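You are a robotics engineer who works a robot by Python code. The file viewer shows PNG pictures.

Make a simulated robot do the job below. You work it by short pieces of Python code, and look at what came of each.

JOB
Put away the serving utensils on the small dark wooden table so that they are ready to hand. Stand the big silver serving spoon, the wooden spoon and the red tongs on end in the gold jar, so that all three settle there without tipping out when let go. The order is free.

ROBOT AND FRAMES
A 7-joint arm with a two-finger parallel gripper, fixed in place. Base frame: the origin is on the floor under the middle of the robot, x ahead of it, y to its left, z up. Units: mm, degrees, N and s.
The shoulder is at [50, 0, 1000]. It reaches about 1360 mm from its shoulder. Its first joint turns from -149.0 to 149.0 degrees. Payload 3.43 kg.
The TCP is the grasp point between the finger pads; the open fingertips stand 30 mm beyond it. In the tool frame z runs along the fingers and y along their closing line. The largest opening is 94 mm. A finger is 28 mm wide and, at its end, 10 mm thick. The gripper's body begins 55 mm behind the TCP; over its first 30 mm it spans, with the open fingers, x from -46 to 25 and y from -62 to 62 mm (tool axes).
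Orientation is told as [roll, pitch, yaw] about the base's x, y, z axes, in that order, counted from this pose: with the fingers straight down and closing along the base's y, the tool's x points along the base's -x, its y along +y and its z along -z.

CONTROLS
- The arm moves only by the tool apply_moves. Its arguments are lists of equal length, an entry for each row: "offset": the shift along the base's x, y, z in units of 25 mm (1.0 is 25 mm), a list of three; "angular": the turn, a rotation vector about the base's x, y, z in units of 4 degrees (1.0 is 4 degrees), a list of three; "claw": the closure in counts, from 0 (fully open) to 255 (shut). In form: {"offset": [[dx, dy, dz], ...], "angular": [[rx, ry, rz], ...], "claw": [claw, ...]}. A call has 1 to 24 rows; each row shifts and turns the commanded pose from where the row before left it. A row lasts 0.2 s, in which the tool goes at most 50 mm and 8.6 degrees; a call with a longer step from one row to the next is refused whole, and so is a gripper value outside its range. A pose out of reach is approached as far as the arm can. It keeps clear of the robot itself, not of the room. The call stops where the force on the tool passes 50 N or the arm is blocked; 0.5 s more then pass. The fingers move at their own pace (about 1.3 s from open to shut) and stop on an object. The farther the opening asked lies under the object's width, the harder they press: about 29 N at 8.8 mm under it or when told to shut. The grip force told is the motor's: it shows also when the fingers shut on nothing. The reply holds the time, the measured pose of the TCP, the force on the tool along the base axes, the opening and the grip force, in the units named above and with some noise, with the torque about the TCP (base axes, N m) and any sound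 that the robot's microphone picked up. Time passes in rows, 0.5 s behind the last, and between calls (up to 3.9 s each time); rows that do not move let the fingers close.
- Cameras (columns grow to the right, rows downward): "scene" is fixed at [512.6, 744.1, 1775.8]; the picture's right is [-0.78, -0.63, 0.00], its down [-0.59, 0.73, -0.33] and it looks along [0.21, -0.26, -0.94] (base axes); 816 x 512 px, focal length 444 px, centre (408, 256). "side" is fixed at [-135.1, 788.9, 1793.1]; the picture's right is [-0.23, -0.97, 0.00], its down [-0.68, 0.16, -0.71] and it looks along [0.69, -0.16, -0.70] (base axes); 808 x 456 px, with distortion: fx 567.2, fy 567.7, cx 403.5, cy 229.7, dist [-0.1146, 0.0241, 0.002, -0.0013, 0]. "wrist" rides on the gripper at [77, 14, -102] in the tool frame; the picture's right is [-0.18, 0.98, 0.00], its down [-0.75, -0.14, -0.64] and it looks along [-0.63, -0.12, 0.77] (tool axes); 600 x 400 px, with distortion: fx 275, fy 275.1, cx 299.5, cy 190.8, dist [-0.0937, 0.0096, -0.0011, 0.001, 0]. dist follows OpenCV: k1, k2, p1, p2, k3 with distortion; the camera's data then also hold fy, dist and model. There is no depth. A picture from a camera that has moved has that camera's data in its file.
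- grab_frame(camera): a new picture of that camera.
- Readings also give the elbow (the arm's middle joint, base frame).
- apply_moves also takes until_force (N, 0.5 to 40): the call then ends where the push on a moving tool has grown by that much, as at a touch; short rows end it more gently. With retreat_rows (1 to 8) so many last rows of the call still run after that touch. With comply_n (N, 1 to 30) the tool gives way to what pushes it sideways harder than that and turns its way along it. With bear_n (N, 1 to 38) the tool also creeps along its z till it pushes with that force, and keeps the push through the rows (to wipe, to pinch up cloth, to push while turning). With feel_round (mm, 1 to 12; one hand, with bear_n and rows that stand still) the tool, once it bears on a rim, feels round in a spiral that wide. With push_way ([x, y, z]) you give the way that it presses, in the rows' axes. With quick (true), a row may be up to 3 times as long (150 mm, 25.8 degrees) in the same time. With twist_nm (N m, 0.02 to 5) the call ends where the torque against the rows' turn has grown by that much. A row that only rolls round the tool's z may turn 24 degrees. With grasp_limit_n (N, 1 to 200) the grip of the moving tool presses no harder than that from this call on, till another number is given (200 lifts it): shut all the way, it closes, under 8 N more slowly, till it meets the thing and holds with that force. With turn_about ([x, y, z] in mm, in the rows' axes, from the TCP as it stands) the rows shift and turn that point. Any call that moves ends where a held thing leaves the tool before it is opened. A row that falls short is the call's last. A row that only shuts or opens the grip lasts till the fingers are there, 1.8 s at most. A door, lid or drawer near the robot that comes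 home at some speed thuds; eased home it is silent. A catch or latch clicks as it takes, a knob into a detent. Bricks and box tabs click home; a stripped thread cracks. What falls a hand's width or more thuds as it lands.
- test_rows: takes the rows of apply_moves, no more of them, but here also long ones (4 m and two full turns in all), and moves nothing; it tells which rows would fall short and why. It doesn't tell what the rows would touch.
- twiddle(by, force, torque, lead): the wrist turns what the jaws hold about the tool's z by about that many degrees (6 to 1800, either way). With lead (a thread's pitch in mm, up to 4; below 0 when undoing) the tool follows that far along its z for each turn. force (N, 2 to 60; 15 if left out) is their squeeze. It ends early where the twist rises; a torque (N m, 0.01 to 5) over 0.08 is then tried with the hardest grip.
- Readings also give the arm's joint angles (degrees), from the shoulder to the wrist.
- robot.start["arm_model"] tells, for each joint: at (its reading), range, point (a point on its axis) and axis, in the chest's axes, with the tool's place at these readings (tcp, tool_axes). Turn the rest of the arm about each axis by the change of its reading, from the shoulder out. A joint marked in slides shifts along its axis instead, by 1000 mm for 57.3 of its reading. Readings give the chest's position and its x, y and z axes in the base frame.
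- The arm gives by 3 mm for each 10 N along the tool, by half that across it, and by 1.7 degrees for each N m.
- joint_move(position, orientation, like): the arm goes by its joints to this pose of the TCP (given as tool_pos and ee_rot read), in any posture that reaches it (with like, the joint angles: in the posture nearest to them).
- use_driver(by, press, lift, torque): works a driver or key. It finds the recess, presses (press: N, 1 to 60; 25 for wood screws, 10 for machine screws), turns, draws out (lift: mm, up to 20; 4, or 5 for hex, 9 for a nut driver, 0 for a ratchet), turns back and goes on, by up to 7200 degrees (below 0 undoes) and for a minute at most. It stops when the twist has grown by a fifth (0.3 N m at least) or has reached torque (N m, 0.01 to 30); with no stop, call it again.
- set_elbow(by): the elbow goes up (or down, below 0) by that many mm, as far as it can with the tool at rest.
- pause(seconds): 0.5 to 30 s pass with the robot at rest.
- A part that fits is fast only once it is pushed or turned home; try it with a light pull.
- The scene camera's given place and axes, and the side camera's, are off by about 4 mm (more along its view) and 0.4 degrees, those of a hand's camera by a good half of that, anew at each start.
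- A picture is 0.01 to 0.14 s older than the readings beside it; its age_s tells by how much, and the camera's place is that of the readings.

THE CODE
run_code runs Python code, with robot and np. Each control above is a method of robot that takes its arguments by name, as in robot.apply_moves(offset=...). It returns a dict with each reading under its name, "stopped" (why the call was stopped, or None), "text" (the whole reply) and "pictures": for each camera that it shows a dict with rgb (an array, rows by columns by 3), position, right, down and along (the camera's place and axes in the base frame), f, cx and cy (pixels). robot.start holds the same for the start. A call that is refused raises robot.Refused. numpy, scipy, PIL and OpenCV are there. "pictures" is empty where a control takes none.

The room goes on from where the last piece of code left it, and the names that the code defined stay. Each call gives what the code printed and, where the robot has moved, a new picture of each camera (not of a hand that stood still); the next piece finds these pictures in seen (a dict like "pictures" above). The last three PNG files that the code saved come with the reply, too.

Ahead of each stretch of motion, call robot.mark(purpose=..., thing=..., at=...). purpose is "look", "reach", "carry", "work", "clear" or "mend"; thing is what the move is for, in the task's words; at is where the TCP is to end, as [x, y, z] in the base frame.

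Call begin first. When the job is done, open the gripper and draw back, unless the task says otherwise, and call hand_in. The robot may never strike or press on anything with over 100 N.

Request:
begin()

```text
The code runs in /workdir/runs/start0.
clock: 0.0
tool_pos: [961.3, 227.8, 1075.5]
ee_rot: [0.0, 0.0, 0.0]
ft_force: [0.0, 0.9, 0.5]
torque: [-0.02, 0.02, 0.0]
opening: 94.1
grip_force: 0.1
joint angles: [-14.1, 106.4, 12.1, 15.3, 0.0, -106.4, 14.1]
elbow: [869.9, 207.3, 1248.1]
chest position: [0.4, 0.1, 1000.5]
chest axes: [[1.0, 0.0, 0.0], [0.0, 1.0, 0.0], [0.0, 0.0, 1.0]]
at 0 s; pictures: scene, wrist, side
```

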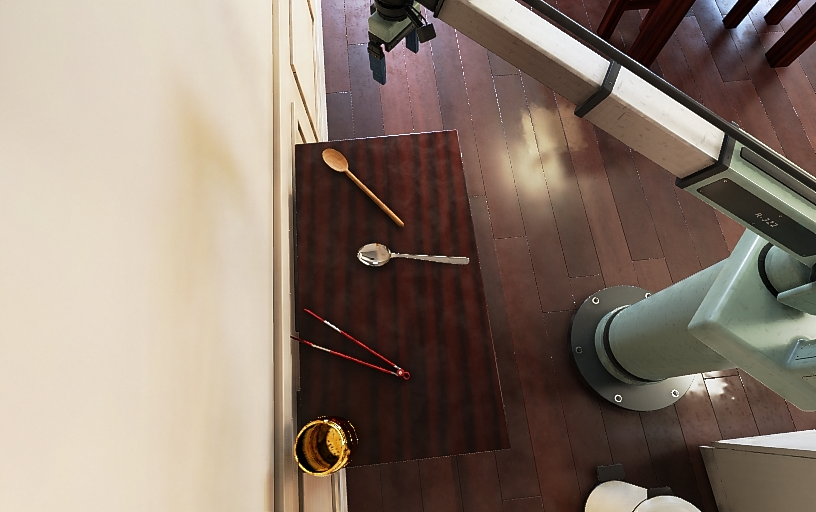

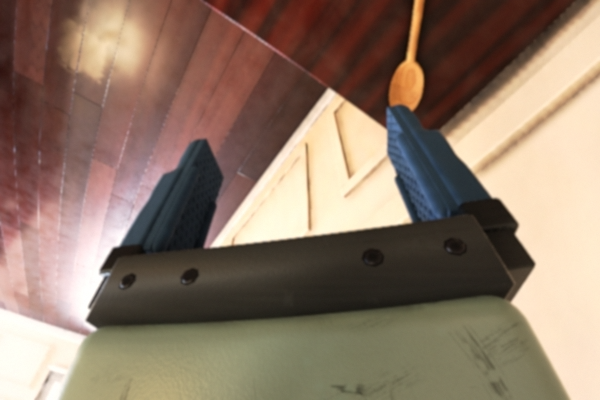

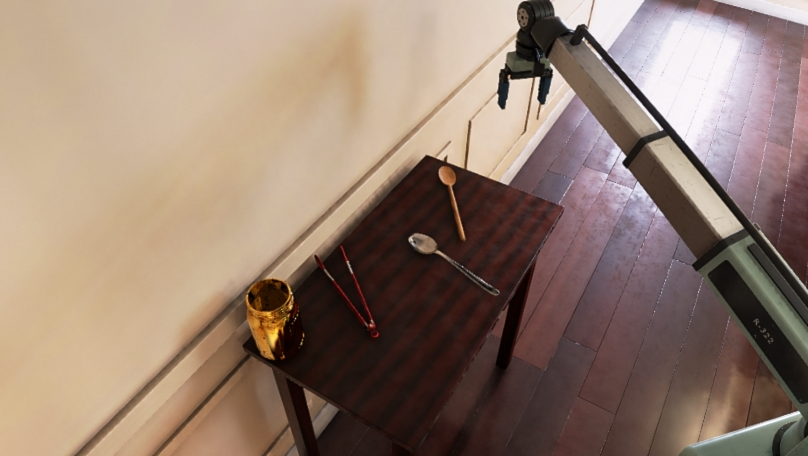

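```python
s=robot.start
for k,v in s.items():
    if k!='pictures': print(k,v)
for c,p in s['pictures'].items():
    print(c,{k:(v if k!='rgb' else v.shape) for k,v in p.items()})
from PIL import Image
import cv2
def crop(p,box,sc,name):
    im=Image.fromarray(p['rgb'].astype(np.uint8)).crop(box)
    im=im.resize((im.width*sc,im.height*sc),Image.BICUBIC); im.save(name)
crop(s['pictures']['scene'],(270,110,530,500),4,'a.png')
crop(s['pictures']['side'],(220,140,580,456),4,'b.png')
```

```text
stopped None
text clock: 0.0
tool_pos: [961.3, 227.8, 1075.5]
ee_rot: [0.0, 0.0, 0.0]
ft_force: [0.0, 0.9, 0.5]
torque: [-0.02, 0.02, 0.0]
opening: 94.1
grip_force: 0.1
joint angles: [-14.1, 106.4, 12.1, 15.3, 0.0, -106.4, 14.1]
elbow: [869.9, 207.3, 1248.1]
chest position: [0.4, 0.1, 1000.5]
chest axes: [[1.0, 0.0, 0.0], [0.0, 1.0, 0.0], [0.0, 0.0, 1.0]]
clock 0.0
tool_pos [961.3, 227.8, 1075.5]
ee_rot [0.0, 0.0, 0.0]
ft_force [0.0, 0.9, 0.5]
torque [-0.02, 0.02, 0.0]
opening 94.1
grip_force 0.1
joint angles [-14.1, 106.4, 12.1, 15.3, 0.0, -106.4, 14.1]
elbow [869.9, 207.3, 1248.1]
chest position [0.4, 0.1, 1000.5]
chest axes [[1.0, 0.0, 0.0], [0.0, 1.0, 0.0], [0.0, 0.0, 1.0]]
arm_model {'at': [-14.14, 106.37, 12.11, 15.33, 0.0, -106.37, 14.14], 'range': [[-147.0, 147.0], [38.0, 138.0], [0.0, 19.0], [0.0, 19.0], [-164.0, 164.0], [-115.0, 115.0], [-172.0, 172.0]], 'point': [[50.0, 0.0, -130.0], [50.0, 0.0, 0.0], [600.2, 138.6, 166.7], [867.8, 206.0, 247.7], [867.8, 206.0, 247.7], [960.8, 229.4, 275.9], [960.8, 229.4, 210.9]], 'axis': [[0.0, 0.0, -1.0], [0.2443, -0.9697, 0.0], [0.9304, 0.2344, 0.2819], [0.9304, 0.2344, 0.2819], [0.9304, 0.2344, 0.2819], [0.2443, -0.9697, 0.0], [0.0, 0.0, -1.0]], 'slides': [False, False, True, True, False, False, False], 'tcp': [960.8, 229.4, 75.9], 'tool_axes':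 [[-1.0, 0.0, 0.0], [0.0, 1.0, 0.0], [0.0, 0.0, -1.0]]}
scene {'position': array([ 512.6,  744.1, 1775.8]), 'right': array([-0.7782, -0.628 ,  0.    ]), 'down': array([-0.5918,  0.7334, -0.3344]), 'along': array([ 0.21  , -0.2603, -0.9424]), 'f': 444.2, 'cx': 408.0, 'cy': 256.0, 'age_s': 0.052, 'rgb': (512, 816, 3)}
wrist {'position': array([ 884.1,  243.3, 1178.2]), 'right': array([ 1.853e-01,  9.827e-01, -1.000e-04]), 'down': array([ 0.7527, -0.1419,  0.6428]), 'along': array([ 0.6317, -0.1192, -0.766 ]), 'f': 275.0, 'cx': 299.5, 'cy': 190.8, 'fy': 275.1, 'dist': array([-0.0937,  0.0096, -0.0011,  0.001 ,  0.    ]), 'model': 'radial', 'age_s': 0.051, 'rgb': (400, 600, 3)}
side {'position': array([-135.1,  788.9, 1793.1]), 'right': array([-0.2301, -0.9732,  0.    ]), 'down': array([-0.6842,  0.1618, -0.7112]), 'along': array([ 0.6921, -0.1637, -0.703 ]), 'f': 567.2, 'cx': 403.5, 'cy': 229.7, 'fy': 567.7, 'dist': array([-0.1146,  0.0241,  0.002 , -0.0013,  0.    ]), 'model': 'radial', 'age_s': 0.038, 'rgb': (456, 808, 3)}
at 0 s; pictures: a.png, b.png
```

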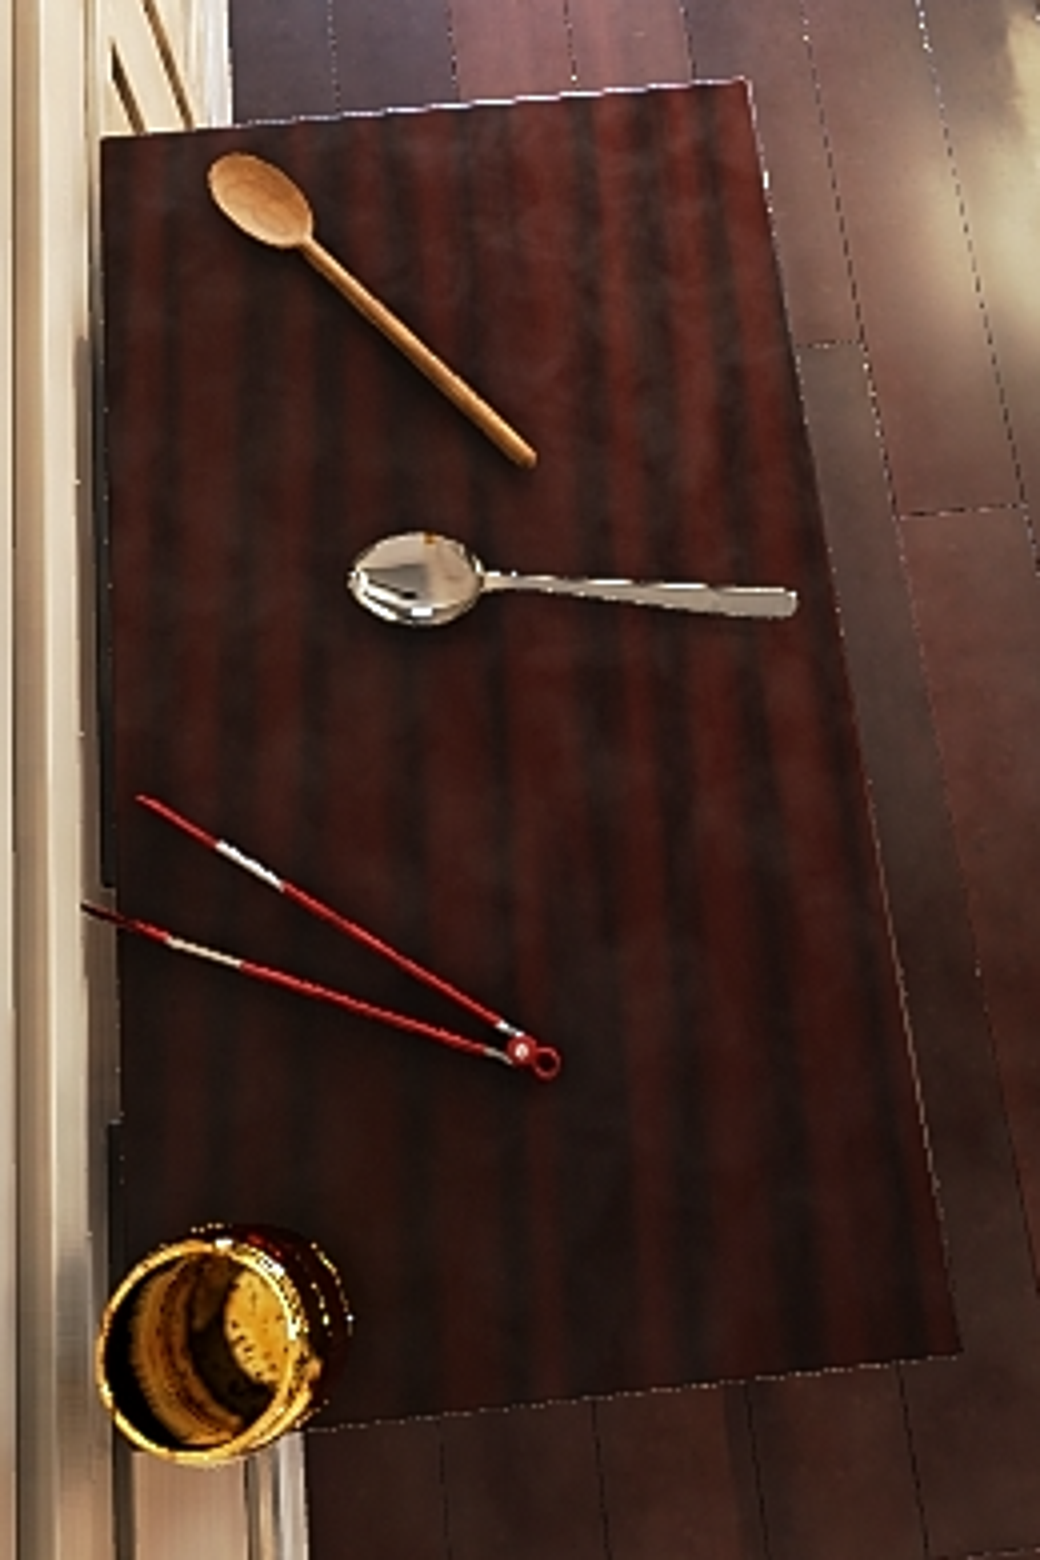

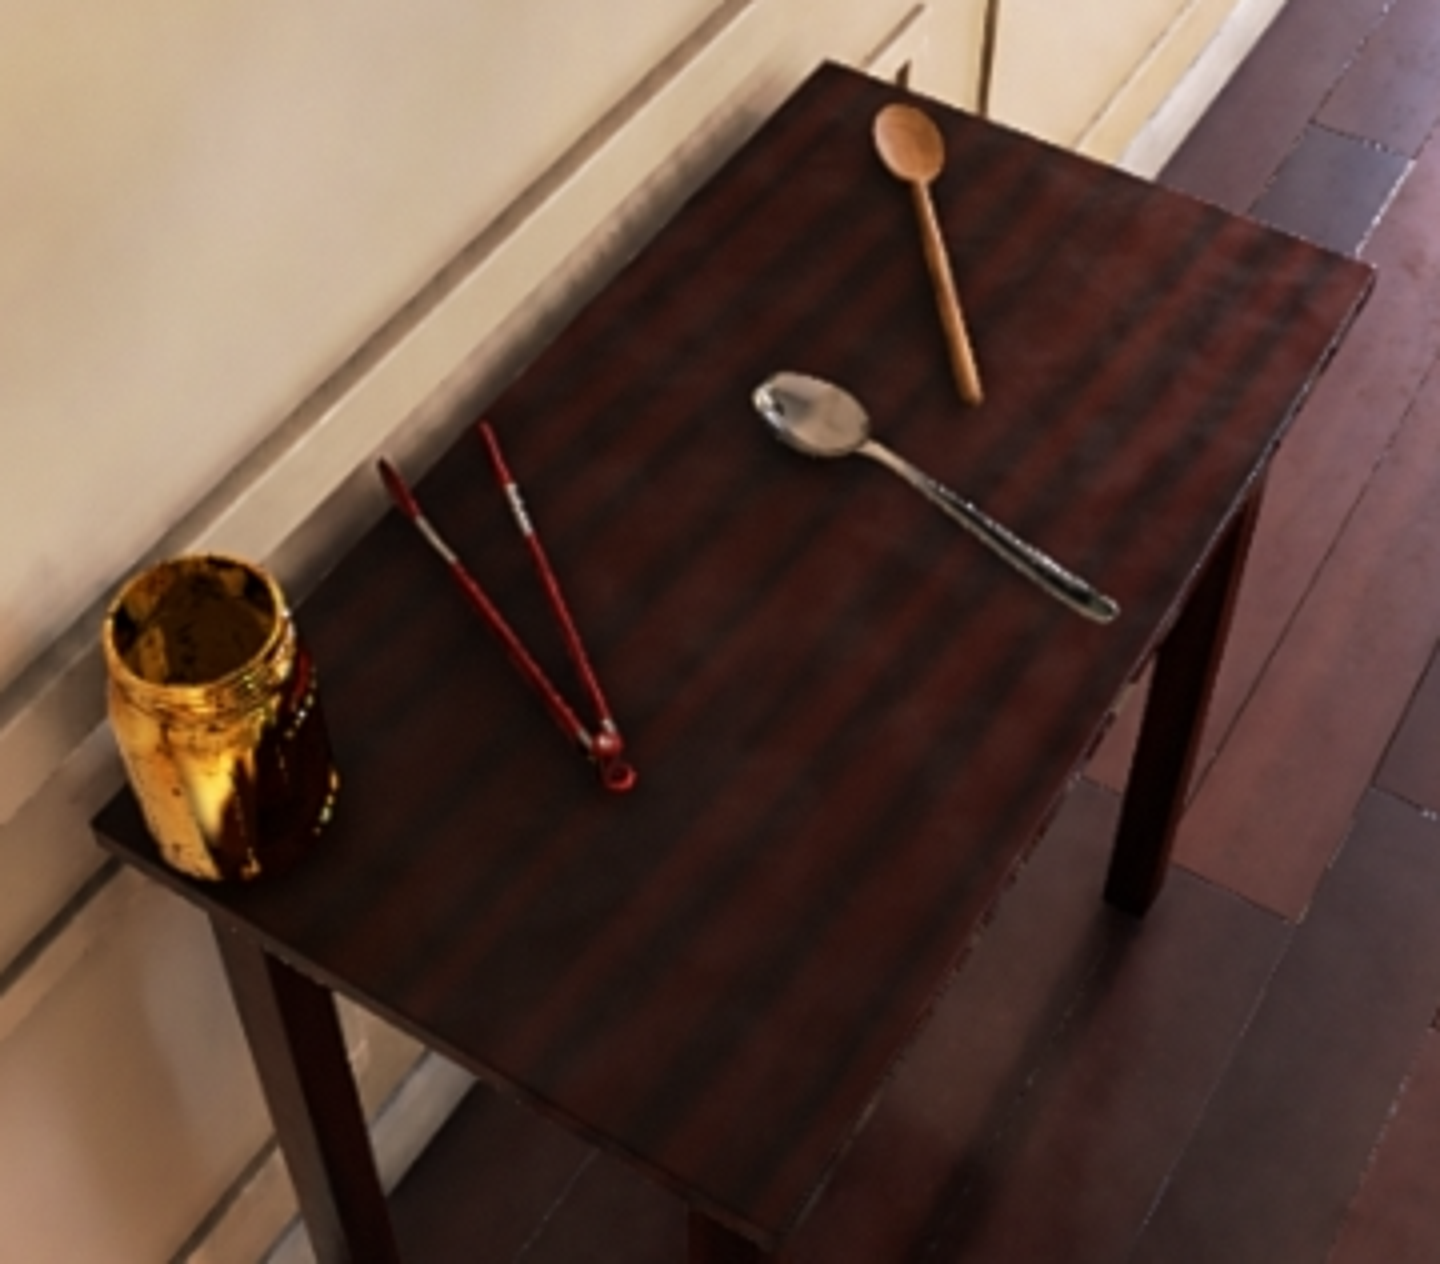

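```python
import numpy as np
np.set_printoptions(precision=1,suppress=True)
def KD(p):
    K=np.array([[p['f'],0,p['cx']],[0,p.get('fy',p['f']),p['cy']],[0,0,1.]])
    return K,np.array(p.get('dist',np.zeros(5)),float)
def Rm(p):
    R=np.array([p['right'],p['down'],p['along']],float)
    u,_,vt=np.linalg.svd(R); return u@vt
def ray(p,uv):
    K,D=KD(p)
    n=cv2.undistortPointsIter(np.array([[uv]],float),K,D,None,None,(3,50,1e-9))[0,0]
    d=Rm(p).T@np.array([n[0],n[1],1]); return np.array(p['position'],float),d/np.linalg.norm(d)
def proj(p,X):
    K,D=KD(p); X=np.atleast_2d(np.array(X,float))
    Xc=(X-p['position'])@Rm(p).T
    return cv2.projectPoints(Xc,np.zeros(3),np.zeros(3),K,D)[0][:,0]
def tri(*obs):
    A=np.zeros((3,3));b=np.zeros(3);rs=[ray(p,uv) for p,uv in obs]
    for o,d in rs:
        M=np.eye(3)-np.outer(d,d);A+=M;b+=M@o
    X=np.linalg.solve(A,b)
    return X,[round(float(np.linalg.norm(np.cross(X-o,d))),1) for o,d in rs]
def onz(p,uv,z):
    o,d=ray(p,uv); return o+d*(z-o[2])/d[2]
P0=s['pictures']; sc=P0['scene']; sd=P0['side']; w0=P0['wrist']
A=lambda x,y:(270+(x+.5)/4-.5,110+(y+.5)/4-.5)
B=lambda x,y:(220+(x+.5)/4-.5,140+(y+.5)/4-.5)
pts={'c1':((101,138),(826,60)),'c2':((748,78),(1374,266)),'c3':((962,1353),(780,1236)),
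'wtip':((217,160),(893,103)),'wneck':((303,240),(920,181)),'wend':((533,464),(974,404)),
'stip':((349,580),(755,391)),'sneck':((484,580),(866,445)),'send':((797,603),(1115,615)),
't1':((138,797),(483,424)),'t2':((83,907),(381,459)),'thinge':((521,1050),(607,742)),'tring':((545,1062),(619,775)),
't1a':((219,845),(510,484)),'t1b':((282,885),(529,535)),'t2a':((168,941),(418,518)),'t2b':((240,963),(454,561)),
'jar':((205,1350),(197,623))}
for k,(a,b) in pts.items():
    print(k,*tri((sc,A(*a)),(sd,B(*b))))
crop(sc,(285,405,370,490),12,'a.png')
crop(sd,(235,270,320,370),12,'b.png')
```

```text
c1 [1165.5  411.1  770.1] [1.1, 1.1]
c2 [860.9 107.6 771.3] [1.9, 1.9]
c3 [304.  662.9 766.2] [0.5, 0.5]
wtip [1084.8  382.7  786.8] [2.0, 2.0]
wneck [1007.2  386.9  777.7] [0.4, 0.4]
wend [794.9 414.7 775.1] [0.5, 0.5]
stip [830.6 545.7 782.6] [2.3, 2.3]
sneck [767.6 493.7 785.1] [0.0, 0.0]
send [616.1 385.3 772.7] [0.8, 0.8]
t1 [836.  718.1 788. ] [0.3, 0.3]
t2 [815.  782.6 794.5] [0.6, 0.6]
thinge [578.7 690.3 797.4] [0.4, 0.4]
tring [565.5 686.6 784.2] [0.7, 0.7]
t1a [781.2 709.9 790.1] [0.5, 0.5]
t1b [738.8 705.  790.3] [1.1, 1.1]
t2a [767. 767. 790.] [0.7, 0.7]
t2b [727.8 751.  791.8] [0.8, 0.8]
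jar [596.6 883.9 931.4] [1.1, 1.1]
at 0 s; pictures: a.png, b.png
```

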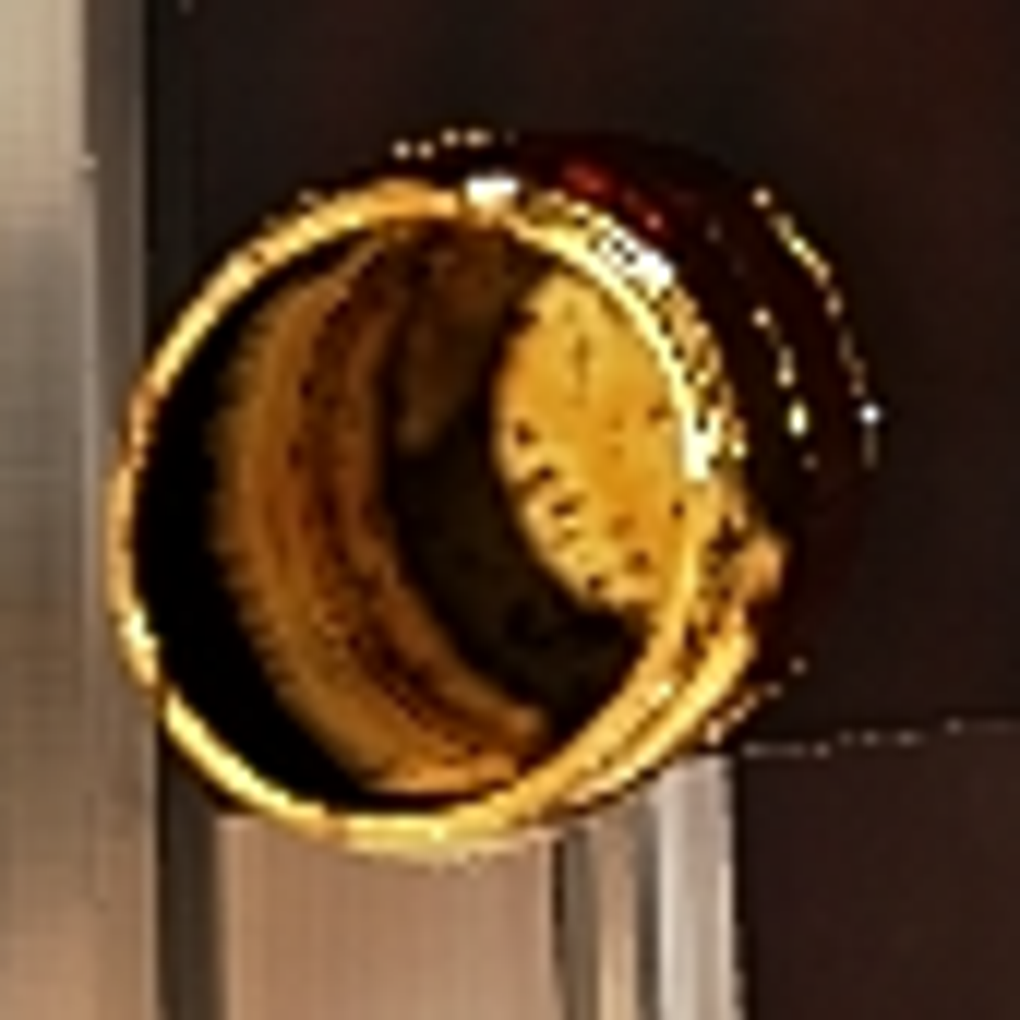

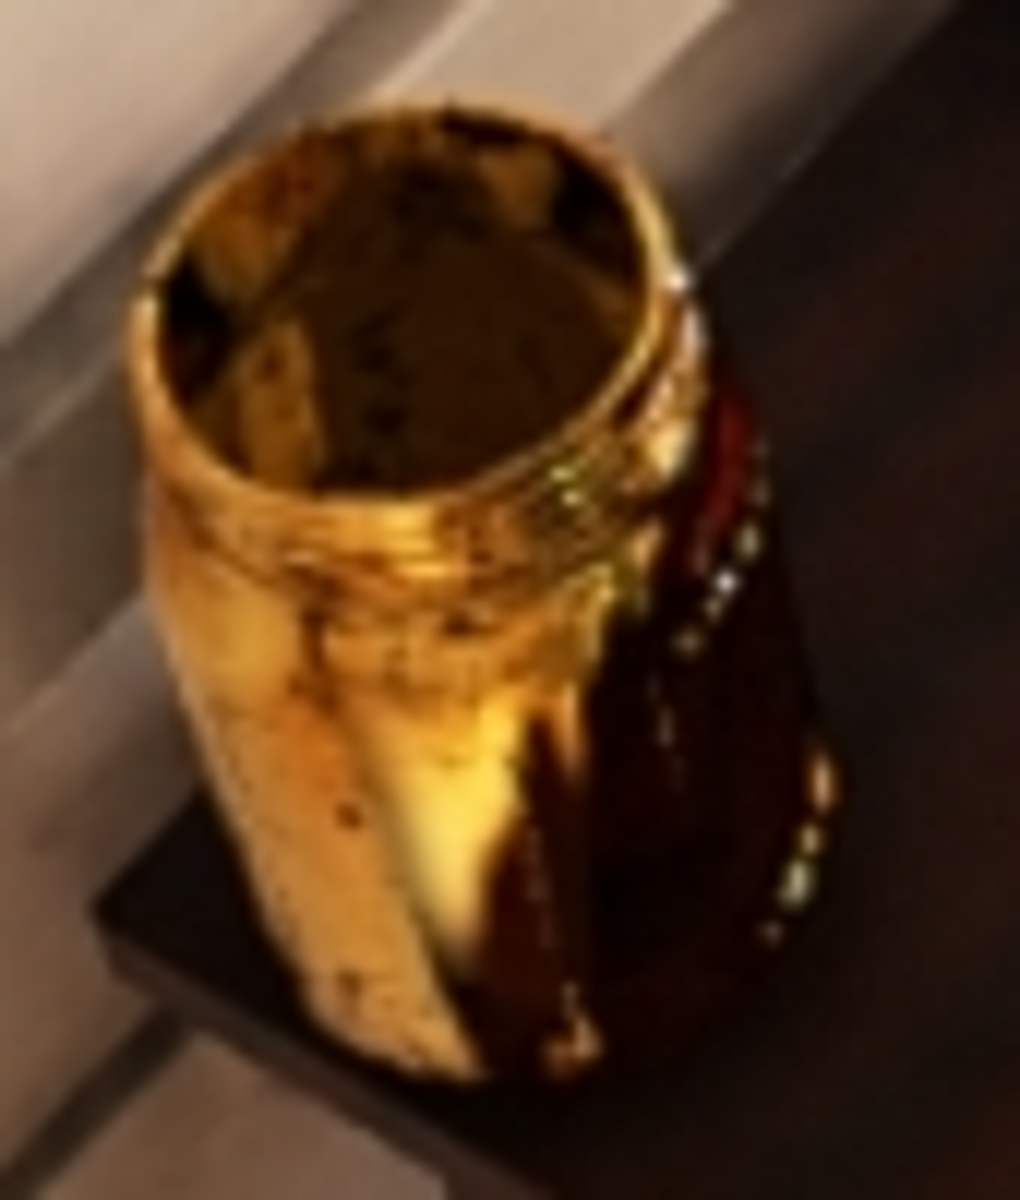

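```python
from scipy.optimize import least_squares
def C(o,k): return lambda x,y:(o[0]+(x+.5)/k-.5,o[1]+(y+.5)/k-.5)
a=C((285,405),12); b=C((235,270),12)
ra=[a(*q) for q in [(140,520),(160,420),(230,300),(330,235),(430,215),(520,240),(600,290),(660,370),(690,480),(680,570),(640,650),(560,750),(480,800),(400,815),(300,795),(210,740),(160,660)]]
rb=[b(*q) for q in [(160,310),(200,230),(280,155),(370,120),(450,110),(540,125),(610,180),(645,260),(630,340),(570,420),(480,475),(380,497),(280,485),(200,430),(165,370)]]
def res(x):
    return [np.linalg.norm(onz(p,u,x[2])[:2]-x[:2])-x[3] for p,r in((sc,ra),(sd,rb)) for u in r]
r=least_squares(res,[596,884,931,45]);print(r.x,r.fun)
print('c4',onz(sd,b(92,910),768))
def overlay(p,box,k,polys,name,gain=1):
    im=np.clip(p['rgb'].astype(float)*gain,0,255).astype(np.uint8)
    im=np.array(Image.fromarray(im).crop(box).resize(((box[2]-box[0])*k,(box[3]-box[1])*k),Image.BICUBIC))
    for P in polys:
        uv=(proj(p,P)-box[:2]+.5)*k-.5
        if len(uv)==1: cv2.circle(im,tuple(int(v) for v in uv[0]),4,(0,255,0),1)
        else: cv2.polylines(im,[uv.astype(np.int32)],False,(0,255,0),1)
    Image.fromarray(im).save(name)
def circ(c,z,R): 
    t=np.linspace(0,2*np.pi,60);return np.c_[c[0]+R*np.cos(t),c[1]+R*np.sin(t),0*t+z]
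J=r.x[:2];ZR=r.x[2]
pol=[circ(J,ZR,r.x[3]),circ(J,768,50),circ(J,785,56),circ(J,880,56)]
overlay(sc,(285,405,370,490),12,pol,'a.png',2)
overlay(sd,(235,270,320,370),12,pol,'b.png',2)
crop(sd,(380,0,660,220),4,'c.png')
```

```text
[599.5 885.6 931.4  39.9] [-0.8 -0.6  0.6  0.6  0.9 -0.1  0.3  0.8  1.2  0.8 -0.6 -0.4  0.1 -0.
 -0.4  0.2 -0.2  0.5 -0.4  0.2 -0.   0.2  0.4 -1.1 -1.2 -1.3 -0.8 -0.
  0.4  0.7 -0.1  0.2]
c4 [609.8 969.6 768. ]
at 0 s; pictures: a.png, b.png, c.png
```

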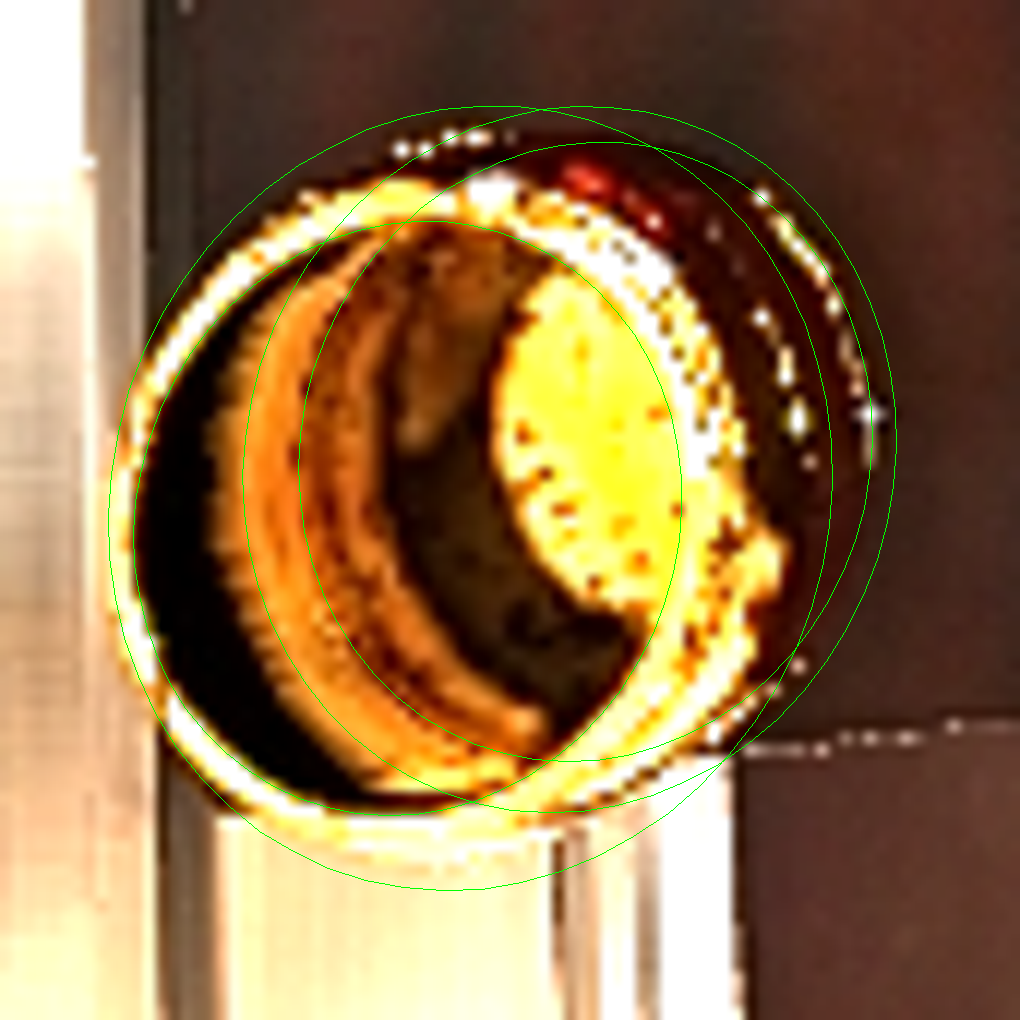

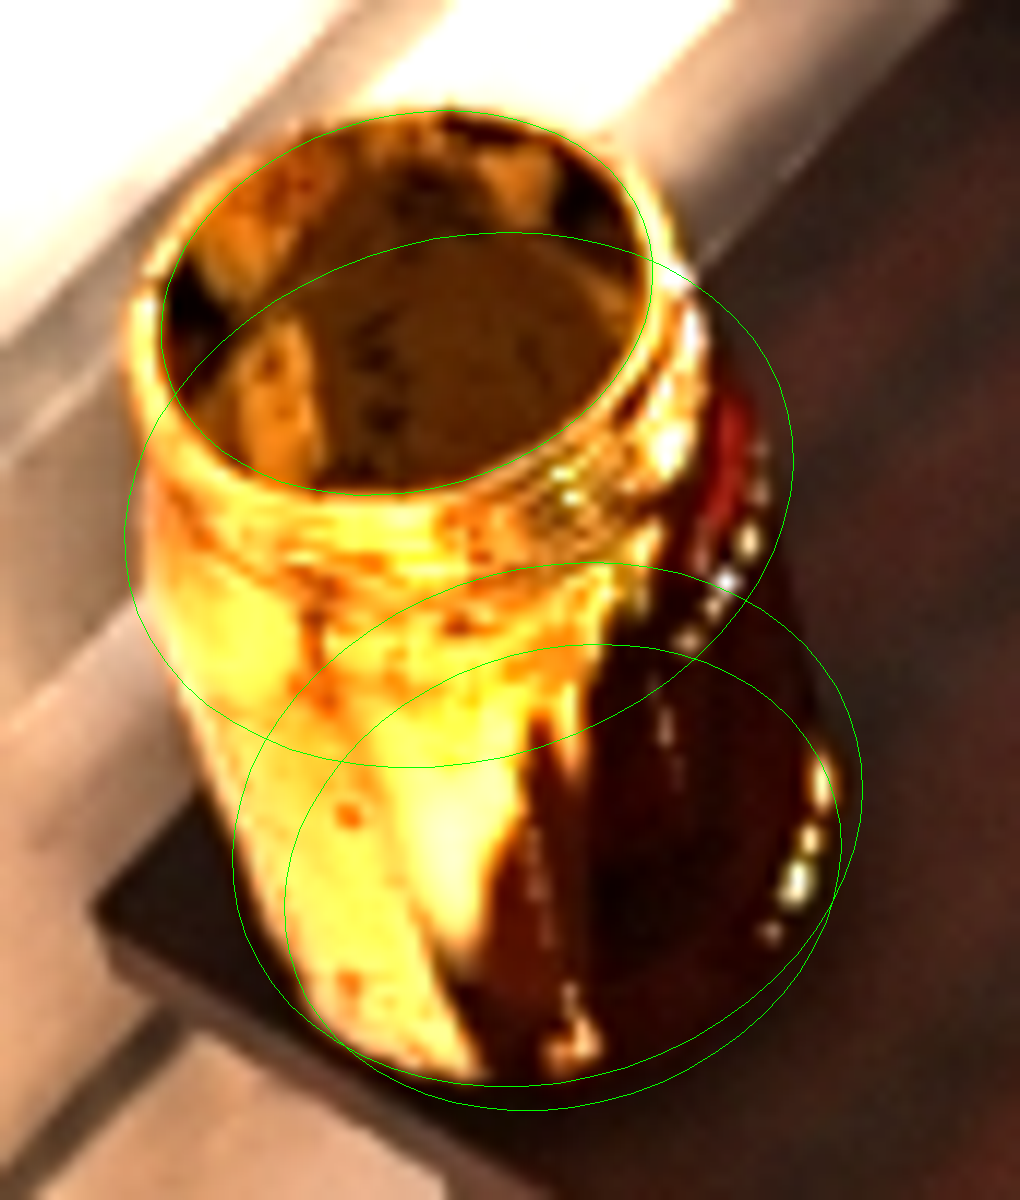

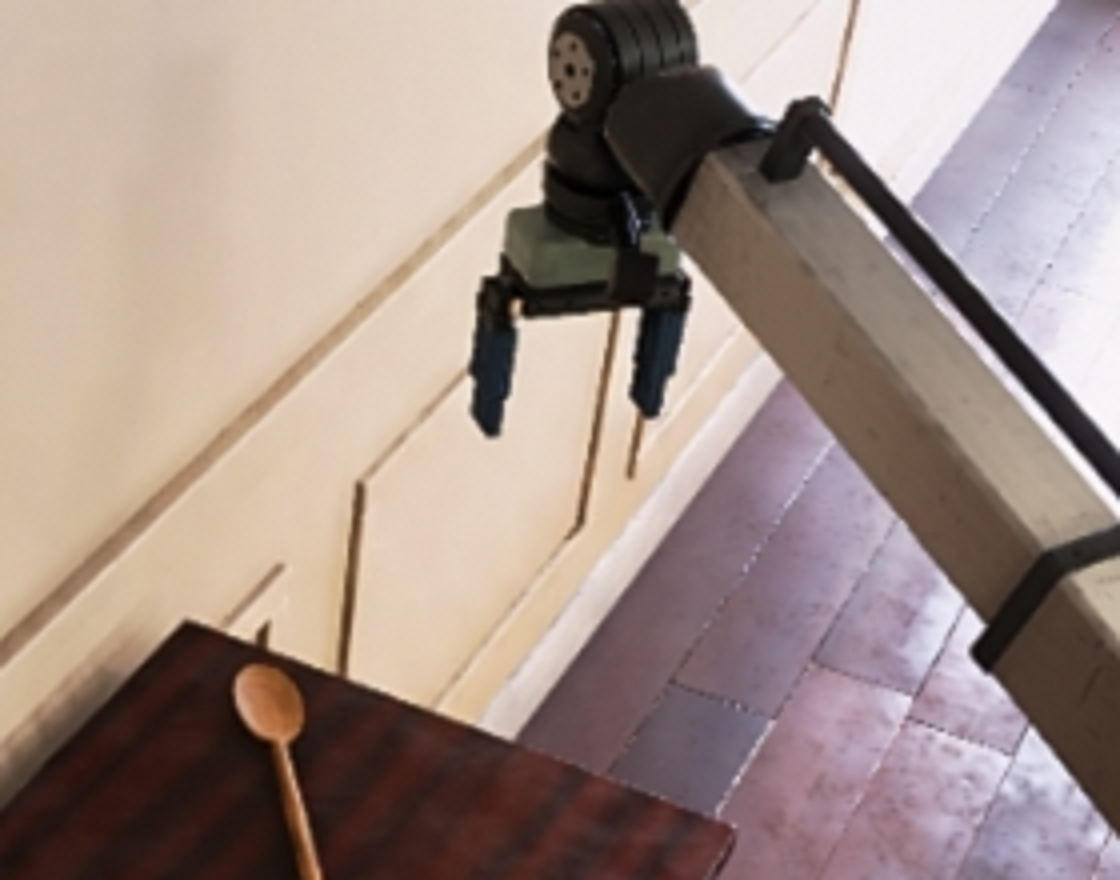

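```python
def grab(cam,n=4):
    ps=[robot.grab_frame(camera=cam)['pictures'][cam] for i in range(n)]
    p=dict(ps[-1]); p['rgb']=np.mean([q['rgb'] for q in ps],0)
    for k in('position','right','down','along'): p[k]=np.mean([q[k] for q in ps],0)
    return p
sc=grab('scene');sd=grab('side')
nW=np.array([1,1,0])/2**.5
for uv in [(328,140),(322,20),(346,500)]: print('floor',onz(sc,uv,0)@nW)
print('floor side',onz(sd,(510,185),0)@nW)
def wallline(u1,u2):
    o1,d1=ray(sc,u1);o2,d2=ray(sd,u2)
    M=np.array([[d1@nW,-d2@nW],[d1[2],-d2[2]]]);t=np.linalg.solve(M,[(o2-o1)@nW,o2[2]-o1[2]])
    X=o1+t[0]*d1;return X@nW,X[2]
print(wallline((273,250),B(400,300)),wallline((279,250),B(410,325)),wallline((289,250),B(440,385)))
def crop(p,box,k,name,gam=1):
    im=(255*(np.clip(p['rgb'],0,255)/255.)**gam).astype(np.uint8)
    im=Image.fromarray(im).crop(box)
    im=im.resize((im.width*k,im.height*k),Image.BICUBIC); im.save(name)
crop(sc,(265,295,425,395),8,'a.png',.6)
crop(sd,(290,215,400,345),9,'b.png',.6)
crop(sd,(395,155,515,305),8,'c.png',.6)
```

```text
floor 1132.4183634100232
floor 1129.6078092761188
floor 1138.1442201057748
floor side 1133.9890955552323
(np.float64(1141.7038902669642), np.float64(881.0922127729552)) (np.float64(1131.9878317544637), np.float64(869.5625091179285)) (np.float64(1123.7059550813306), np.float64(815.0128614352172))
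at 0 s; pictures: a.png, b.png, c.png
```

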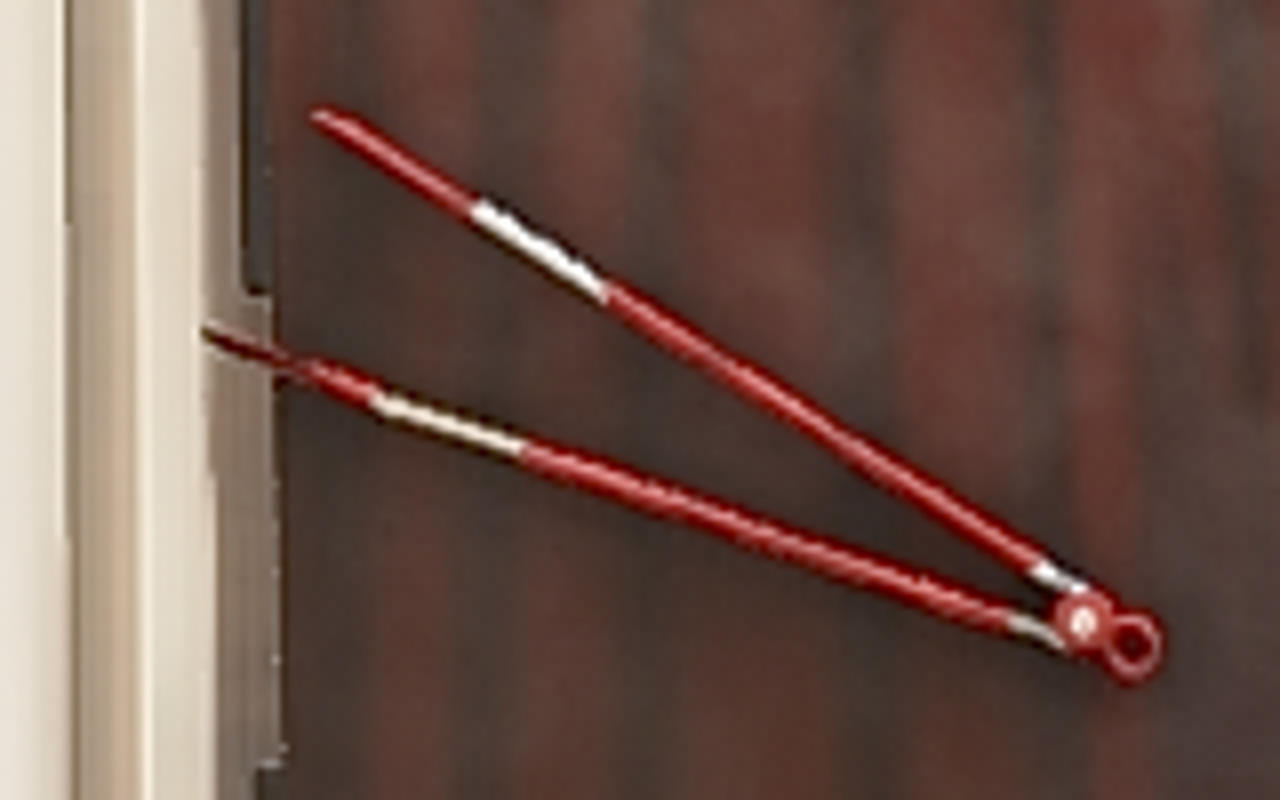

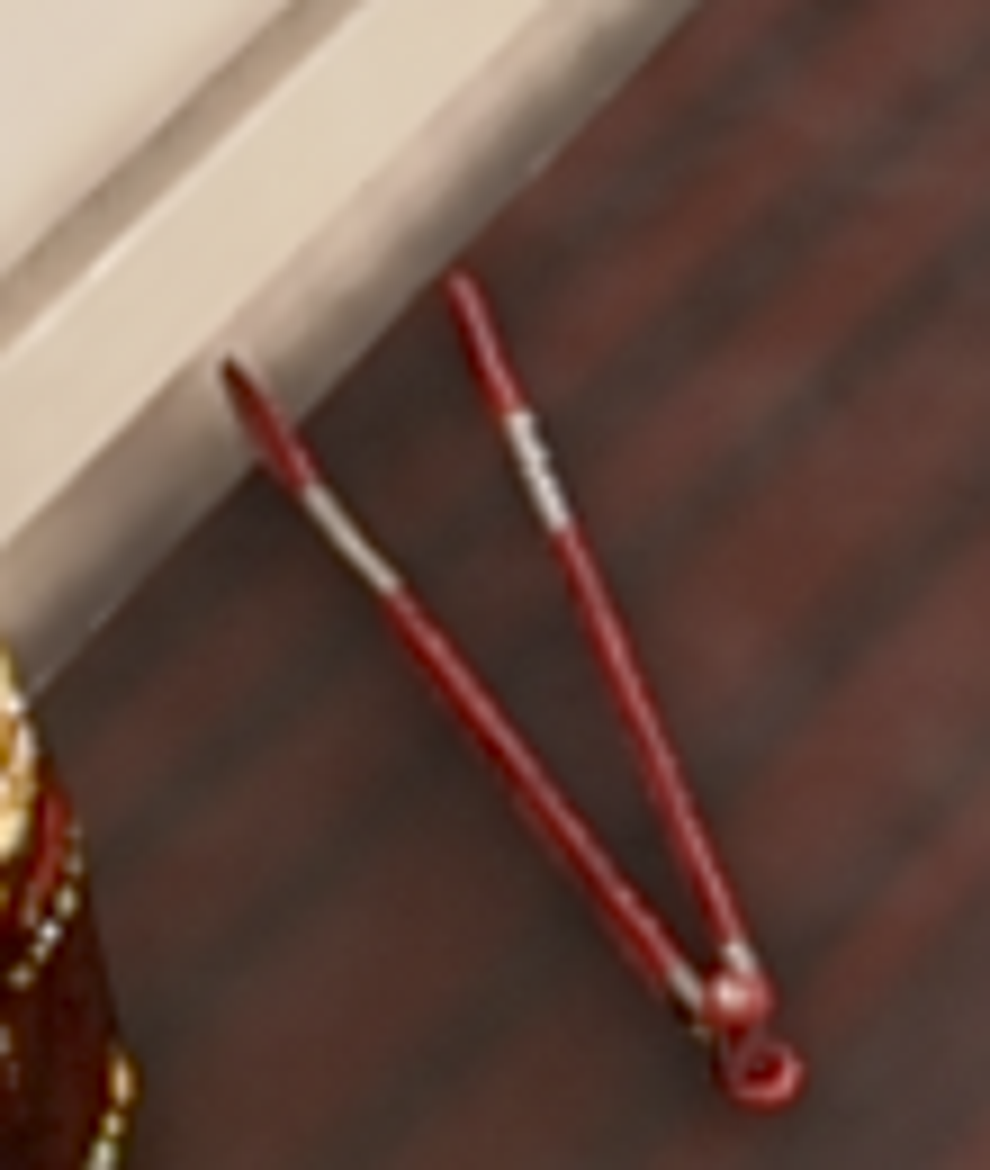

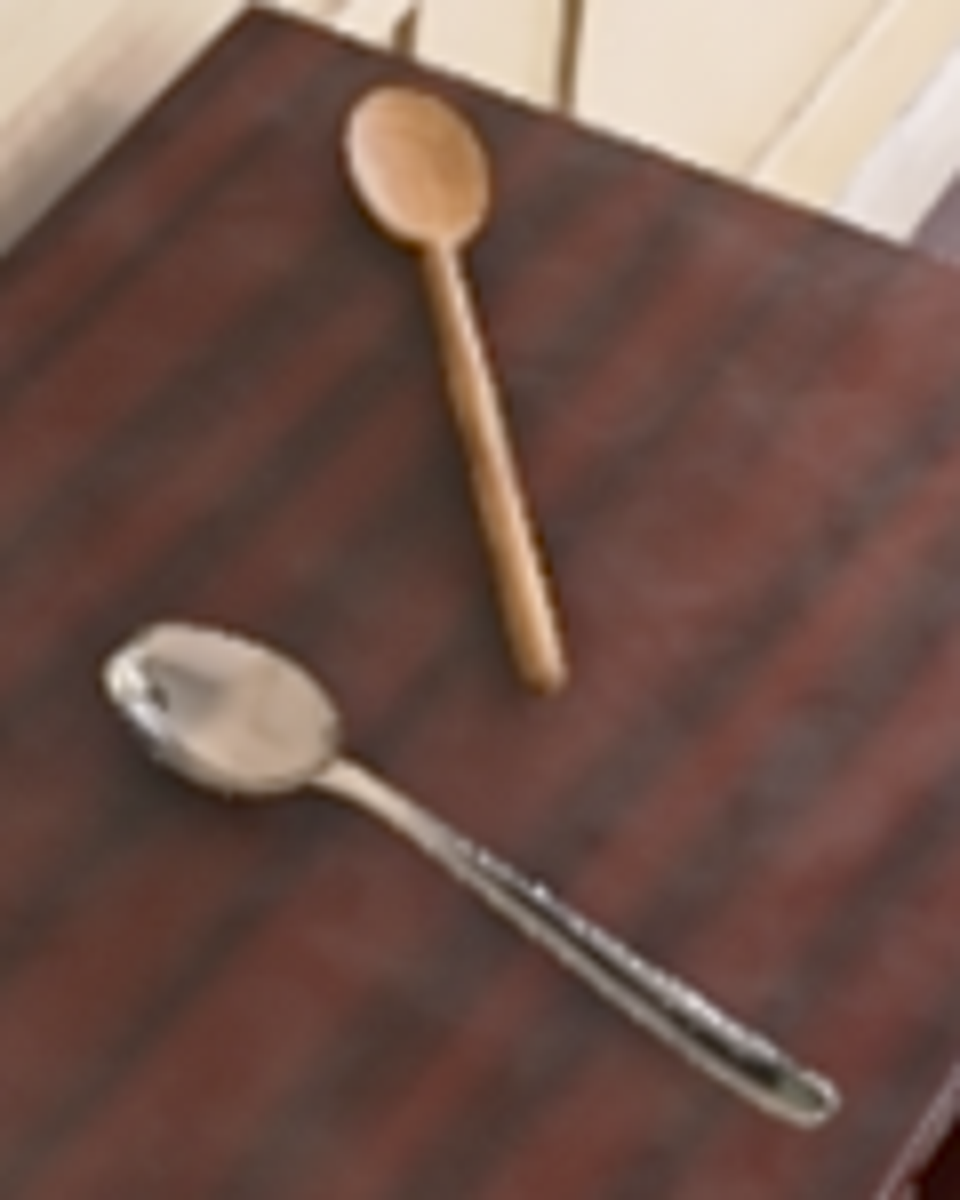

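```python
from scipy.spatial.transform import Rotation as Ro
from scipy.interpolate import BSpline
a=C((265,295),8);b=C((290,215),9)
print(wallline(a(68,330),b(0,275)),wallline(a(140,330),b(0,355)),wallline(a(205,330),b(0,535)))
R0=np.diag([-1.,1,-1])
def RR(e): return Ro.from_euler('xyz',e,degrees=True)
def TM(e): return RR(e).as_matrix()@R0
cmd={'p':np.array([961.0,228.3,1075.7]),'R':RR([0,0,0]),'c':0}
def cl(op): return float(np.clip(255*(1-op/94.),0,255))
def rows(P,Rs,Cs):
    p=cmd['p'];R=cmd['R'];off=[];ang=[]
    for q,r in zip(P,Rs):
        off.append(((q-p)/25).tolist());ang.append(((r*R.inv()).as_rotvec(degrees=True)/4).tolist());p=q;R=r
    return dict(offset=off,angular=ang,claw=[int(round(c)) for c in Cs])
def plan(ctrl,n,claw=None,ease=True):
    # ctrl: control points [x,y,z,roll,pitch,yaw] of a smooth curve that starts at the commanded pose
    Q=np.array([np.r_[cmd['p'],cmd['R'].as_euler('xyz',degrees=True)]]+[np.array(c,float) for c in ctrl])
    k=min(2,len(Q)-1);t=np.r_[[0]*k,np.linspace(0,1,len(Q)-k+1),[1]*k]
    sp=BSpline(t,Q,k);u=np.linspace(0,1,600);S=sp(u);Rs=RR(S[:,3:])
    ds=np.hypot(np.linalg.norm(np.diff(S[:,:3],axis=0),axis=1)/50,np.degrees((Rs[1:]*Rs[:-1].inv()).magnitude())/8.6)+1e-9
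    L=np.r_[0,np.cumsum(ds)];m=max(1,n//4)
    v=np.array([min(1,(i+.7)/m,(n-i-.3)/m) if ease else 1 for i in range(n)],float)
    S=sp(np.interp(np.cumsum(v)/v.sum()*L[-1],L,u))
    return S[:,:3],[RR(e) for e in S[:,3:]],[cmd['c'] if claw is None else claw]*n
log=[]
def run(pl,**kw):
    r=robot.apply_moves(**rows(*pl),**kw)
    if r['stopped']: cmd['p']=np.array(r['tool_pos'],float);cmd['R']=RR(r['ee_rot'])
    else: cmd['p']=np.array(pl[0][-1]);cmd['R']=pl[1][-1]
    cmd['c']=pl[2][-1];log.append(r)
    print('\n'.join(l for l in r['text'].split('\n') if not l.startswith(('chest','elbow'))),'| stopped:',r['stopped'],'| cmd',cmd['p']);return r
pl=plan([[800,560,1000,0,0,9],[728,720,930,0,0,13.7],[732,725,870,0,0,13.7]],18,cl(76))
print(robot.test_rows(**rows(*pl))['text'])
robot.mark(purpose='reach',thing='red tongs',at=[737,729,803])
r=run(pl)
```

```text
(np.float64(1145.3255863907493), np.float64(871.2385792110847)) (np.float64(1126.8713333078504), np.float64(872.2863703482152)) (np.float64(1122.590970950725), np.float64(822.9634198402914))
every row is in reach
clock: 4.2
tool_pos: [731.6, 726.1, 869.0]
ee_rot: [-0.2, 0.1, 13.6]
ft_force: [0.8, 0.1, 0.3]
torque: [0.0, -0.01, -0.04]
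opening: 75.9
grip_force: 0.2
joint angles: [-46.8, 94.0, 12.9, 15.7, -0.1, -94.2, 33.2]
joints allow a turn about the tool's z of: [140.0, -200.0] | stopped: None | cmd [732. 725. 870.]
at 4 s; pictures: scene, wrist, side
```

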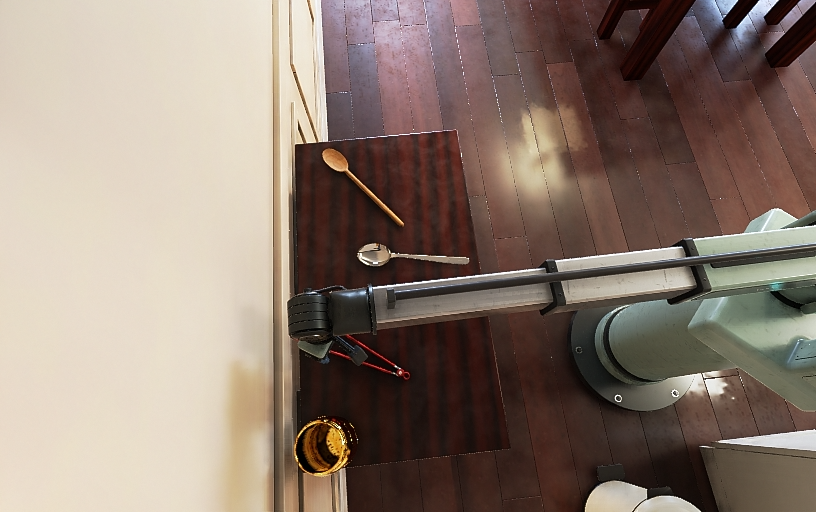

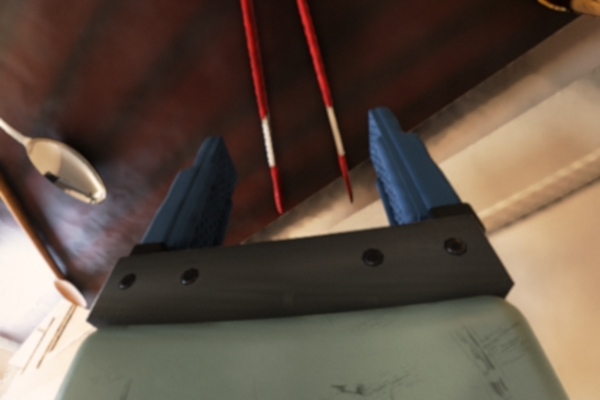

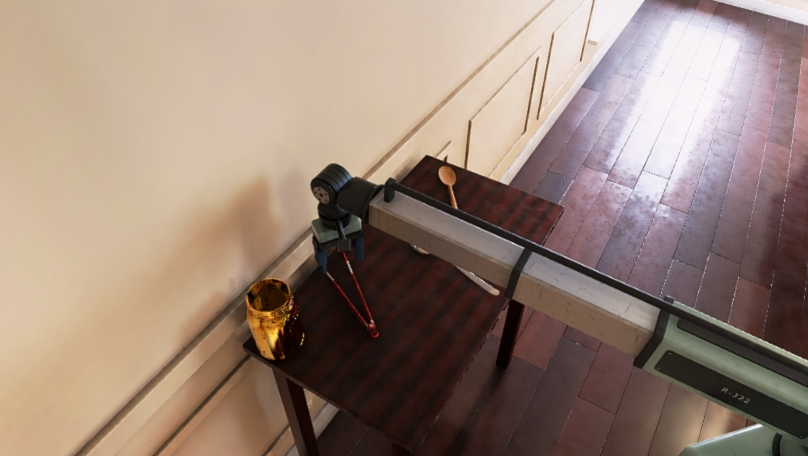

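```python
w1=grab('wrist');sd1=grab('side');sc1=grab('scene')
crop(w1,(0,0,450,330),3,'a.png',.7)
def fingers(p,e,op):
    M=TM(e);out=[]
    for sg in(1,-1):
        y0=sg*op/2;y1=sg*(op/2+10)
        out.append(np.array([[14,y0,-20],[14,y0,30],[-14,y0,30],[-14,y1,30],[14,y1,30],[14,y0,30]])@M.T+p)
    return out
F=fingers(np.array(r['tool_pos']),r['ee_rot'],r['opening'])
overlay(sd1,(290,200,390,300),10,F,'b.png',2)
overlay(w1,(150,60,450,260),4,F,'c.png',1.5)
```

```text
at 4 s; pictures: a.png, b.png, c.png
```

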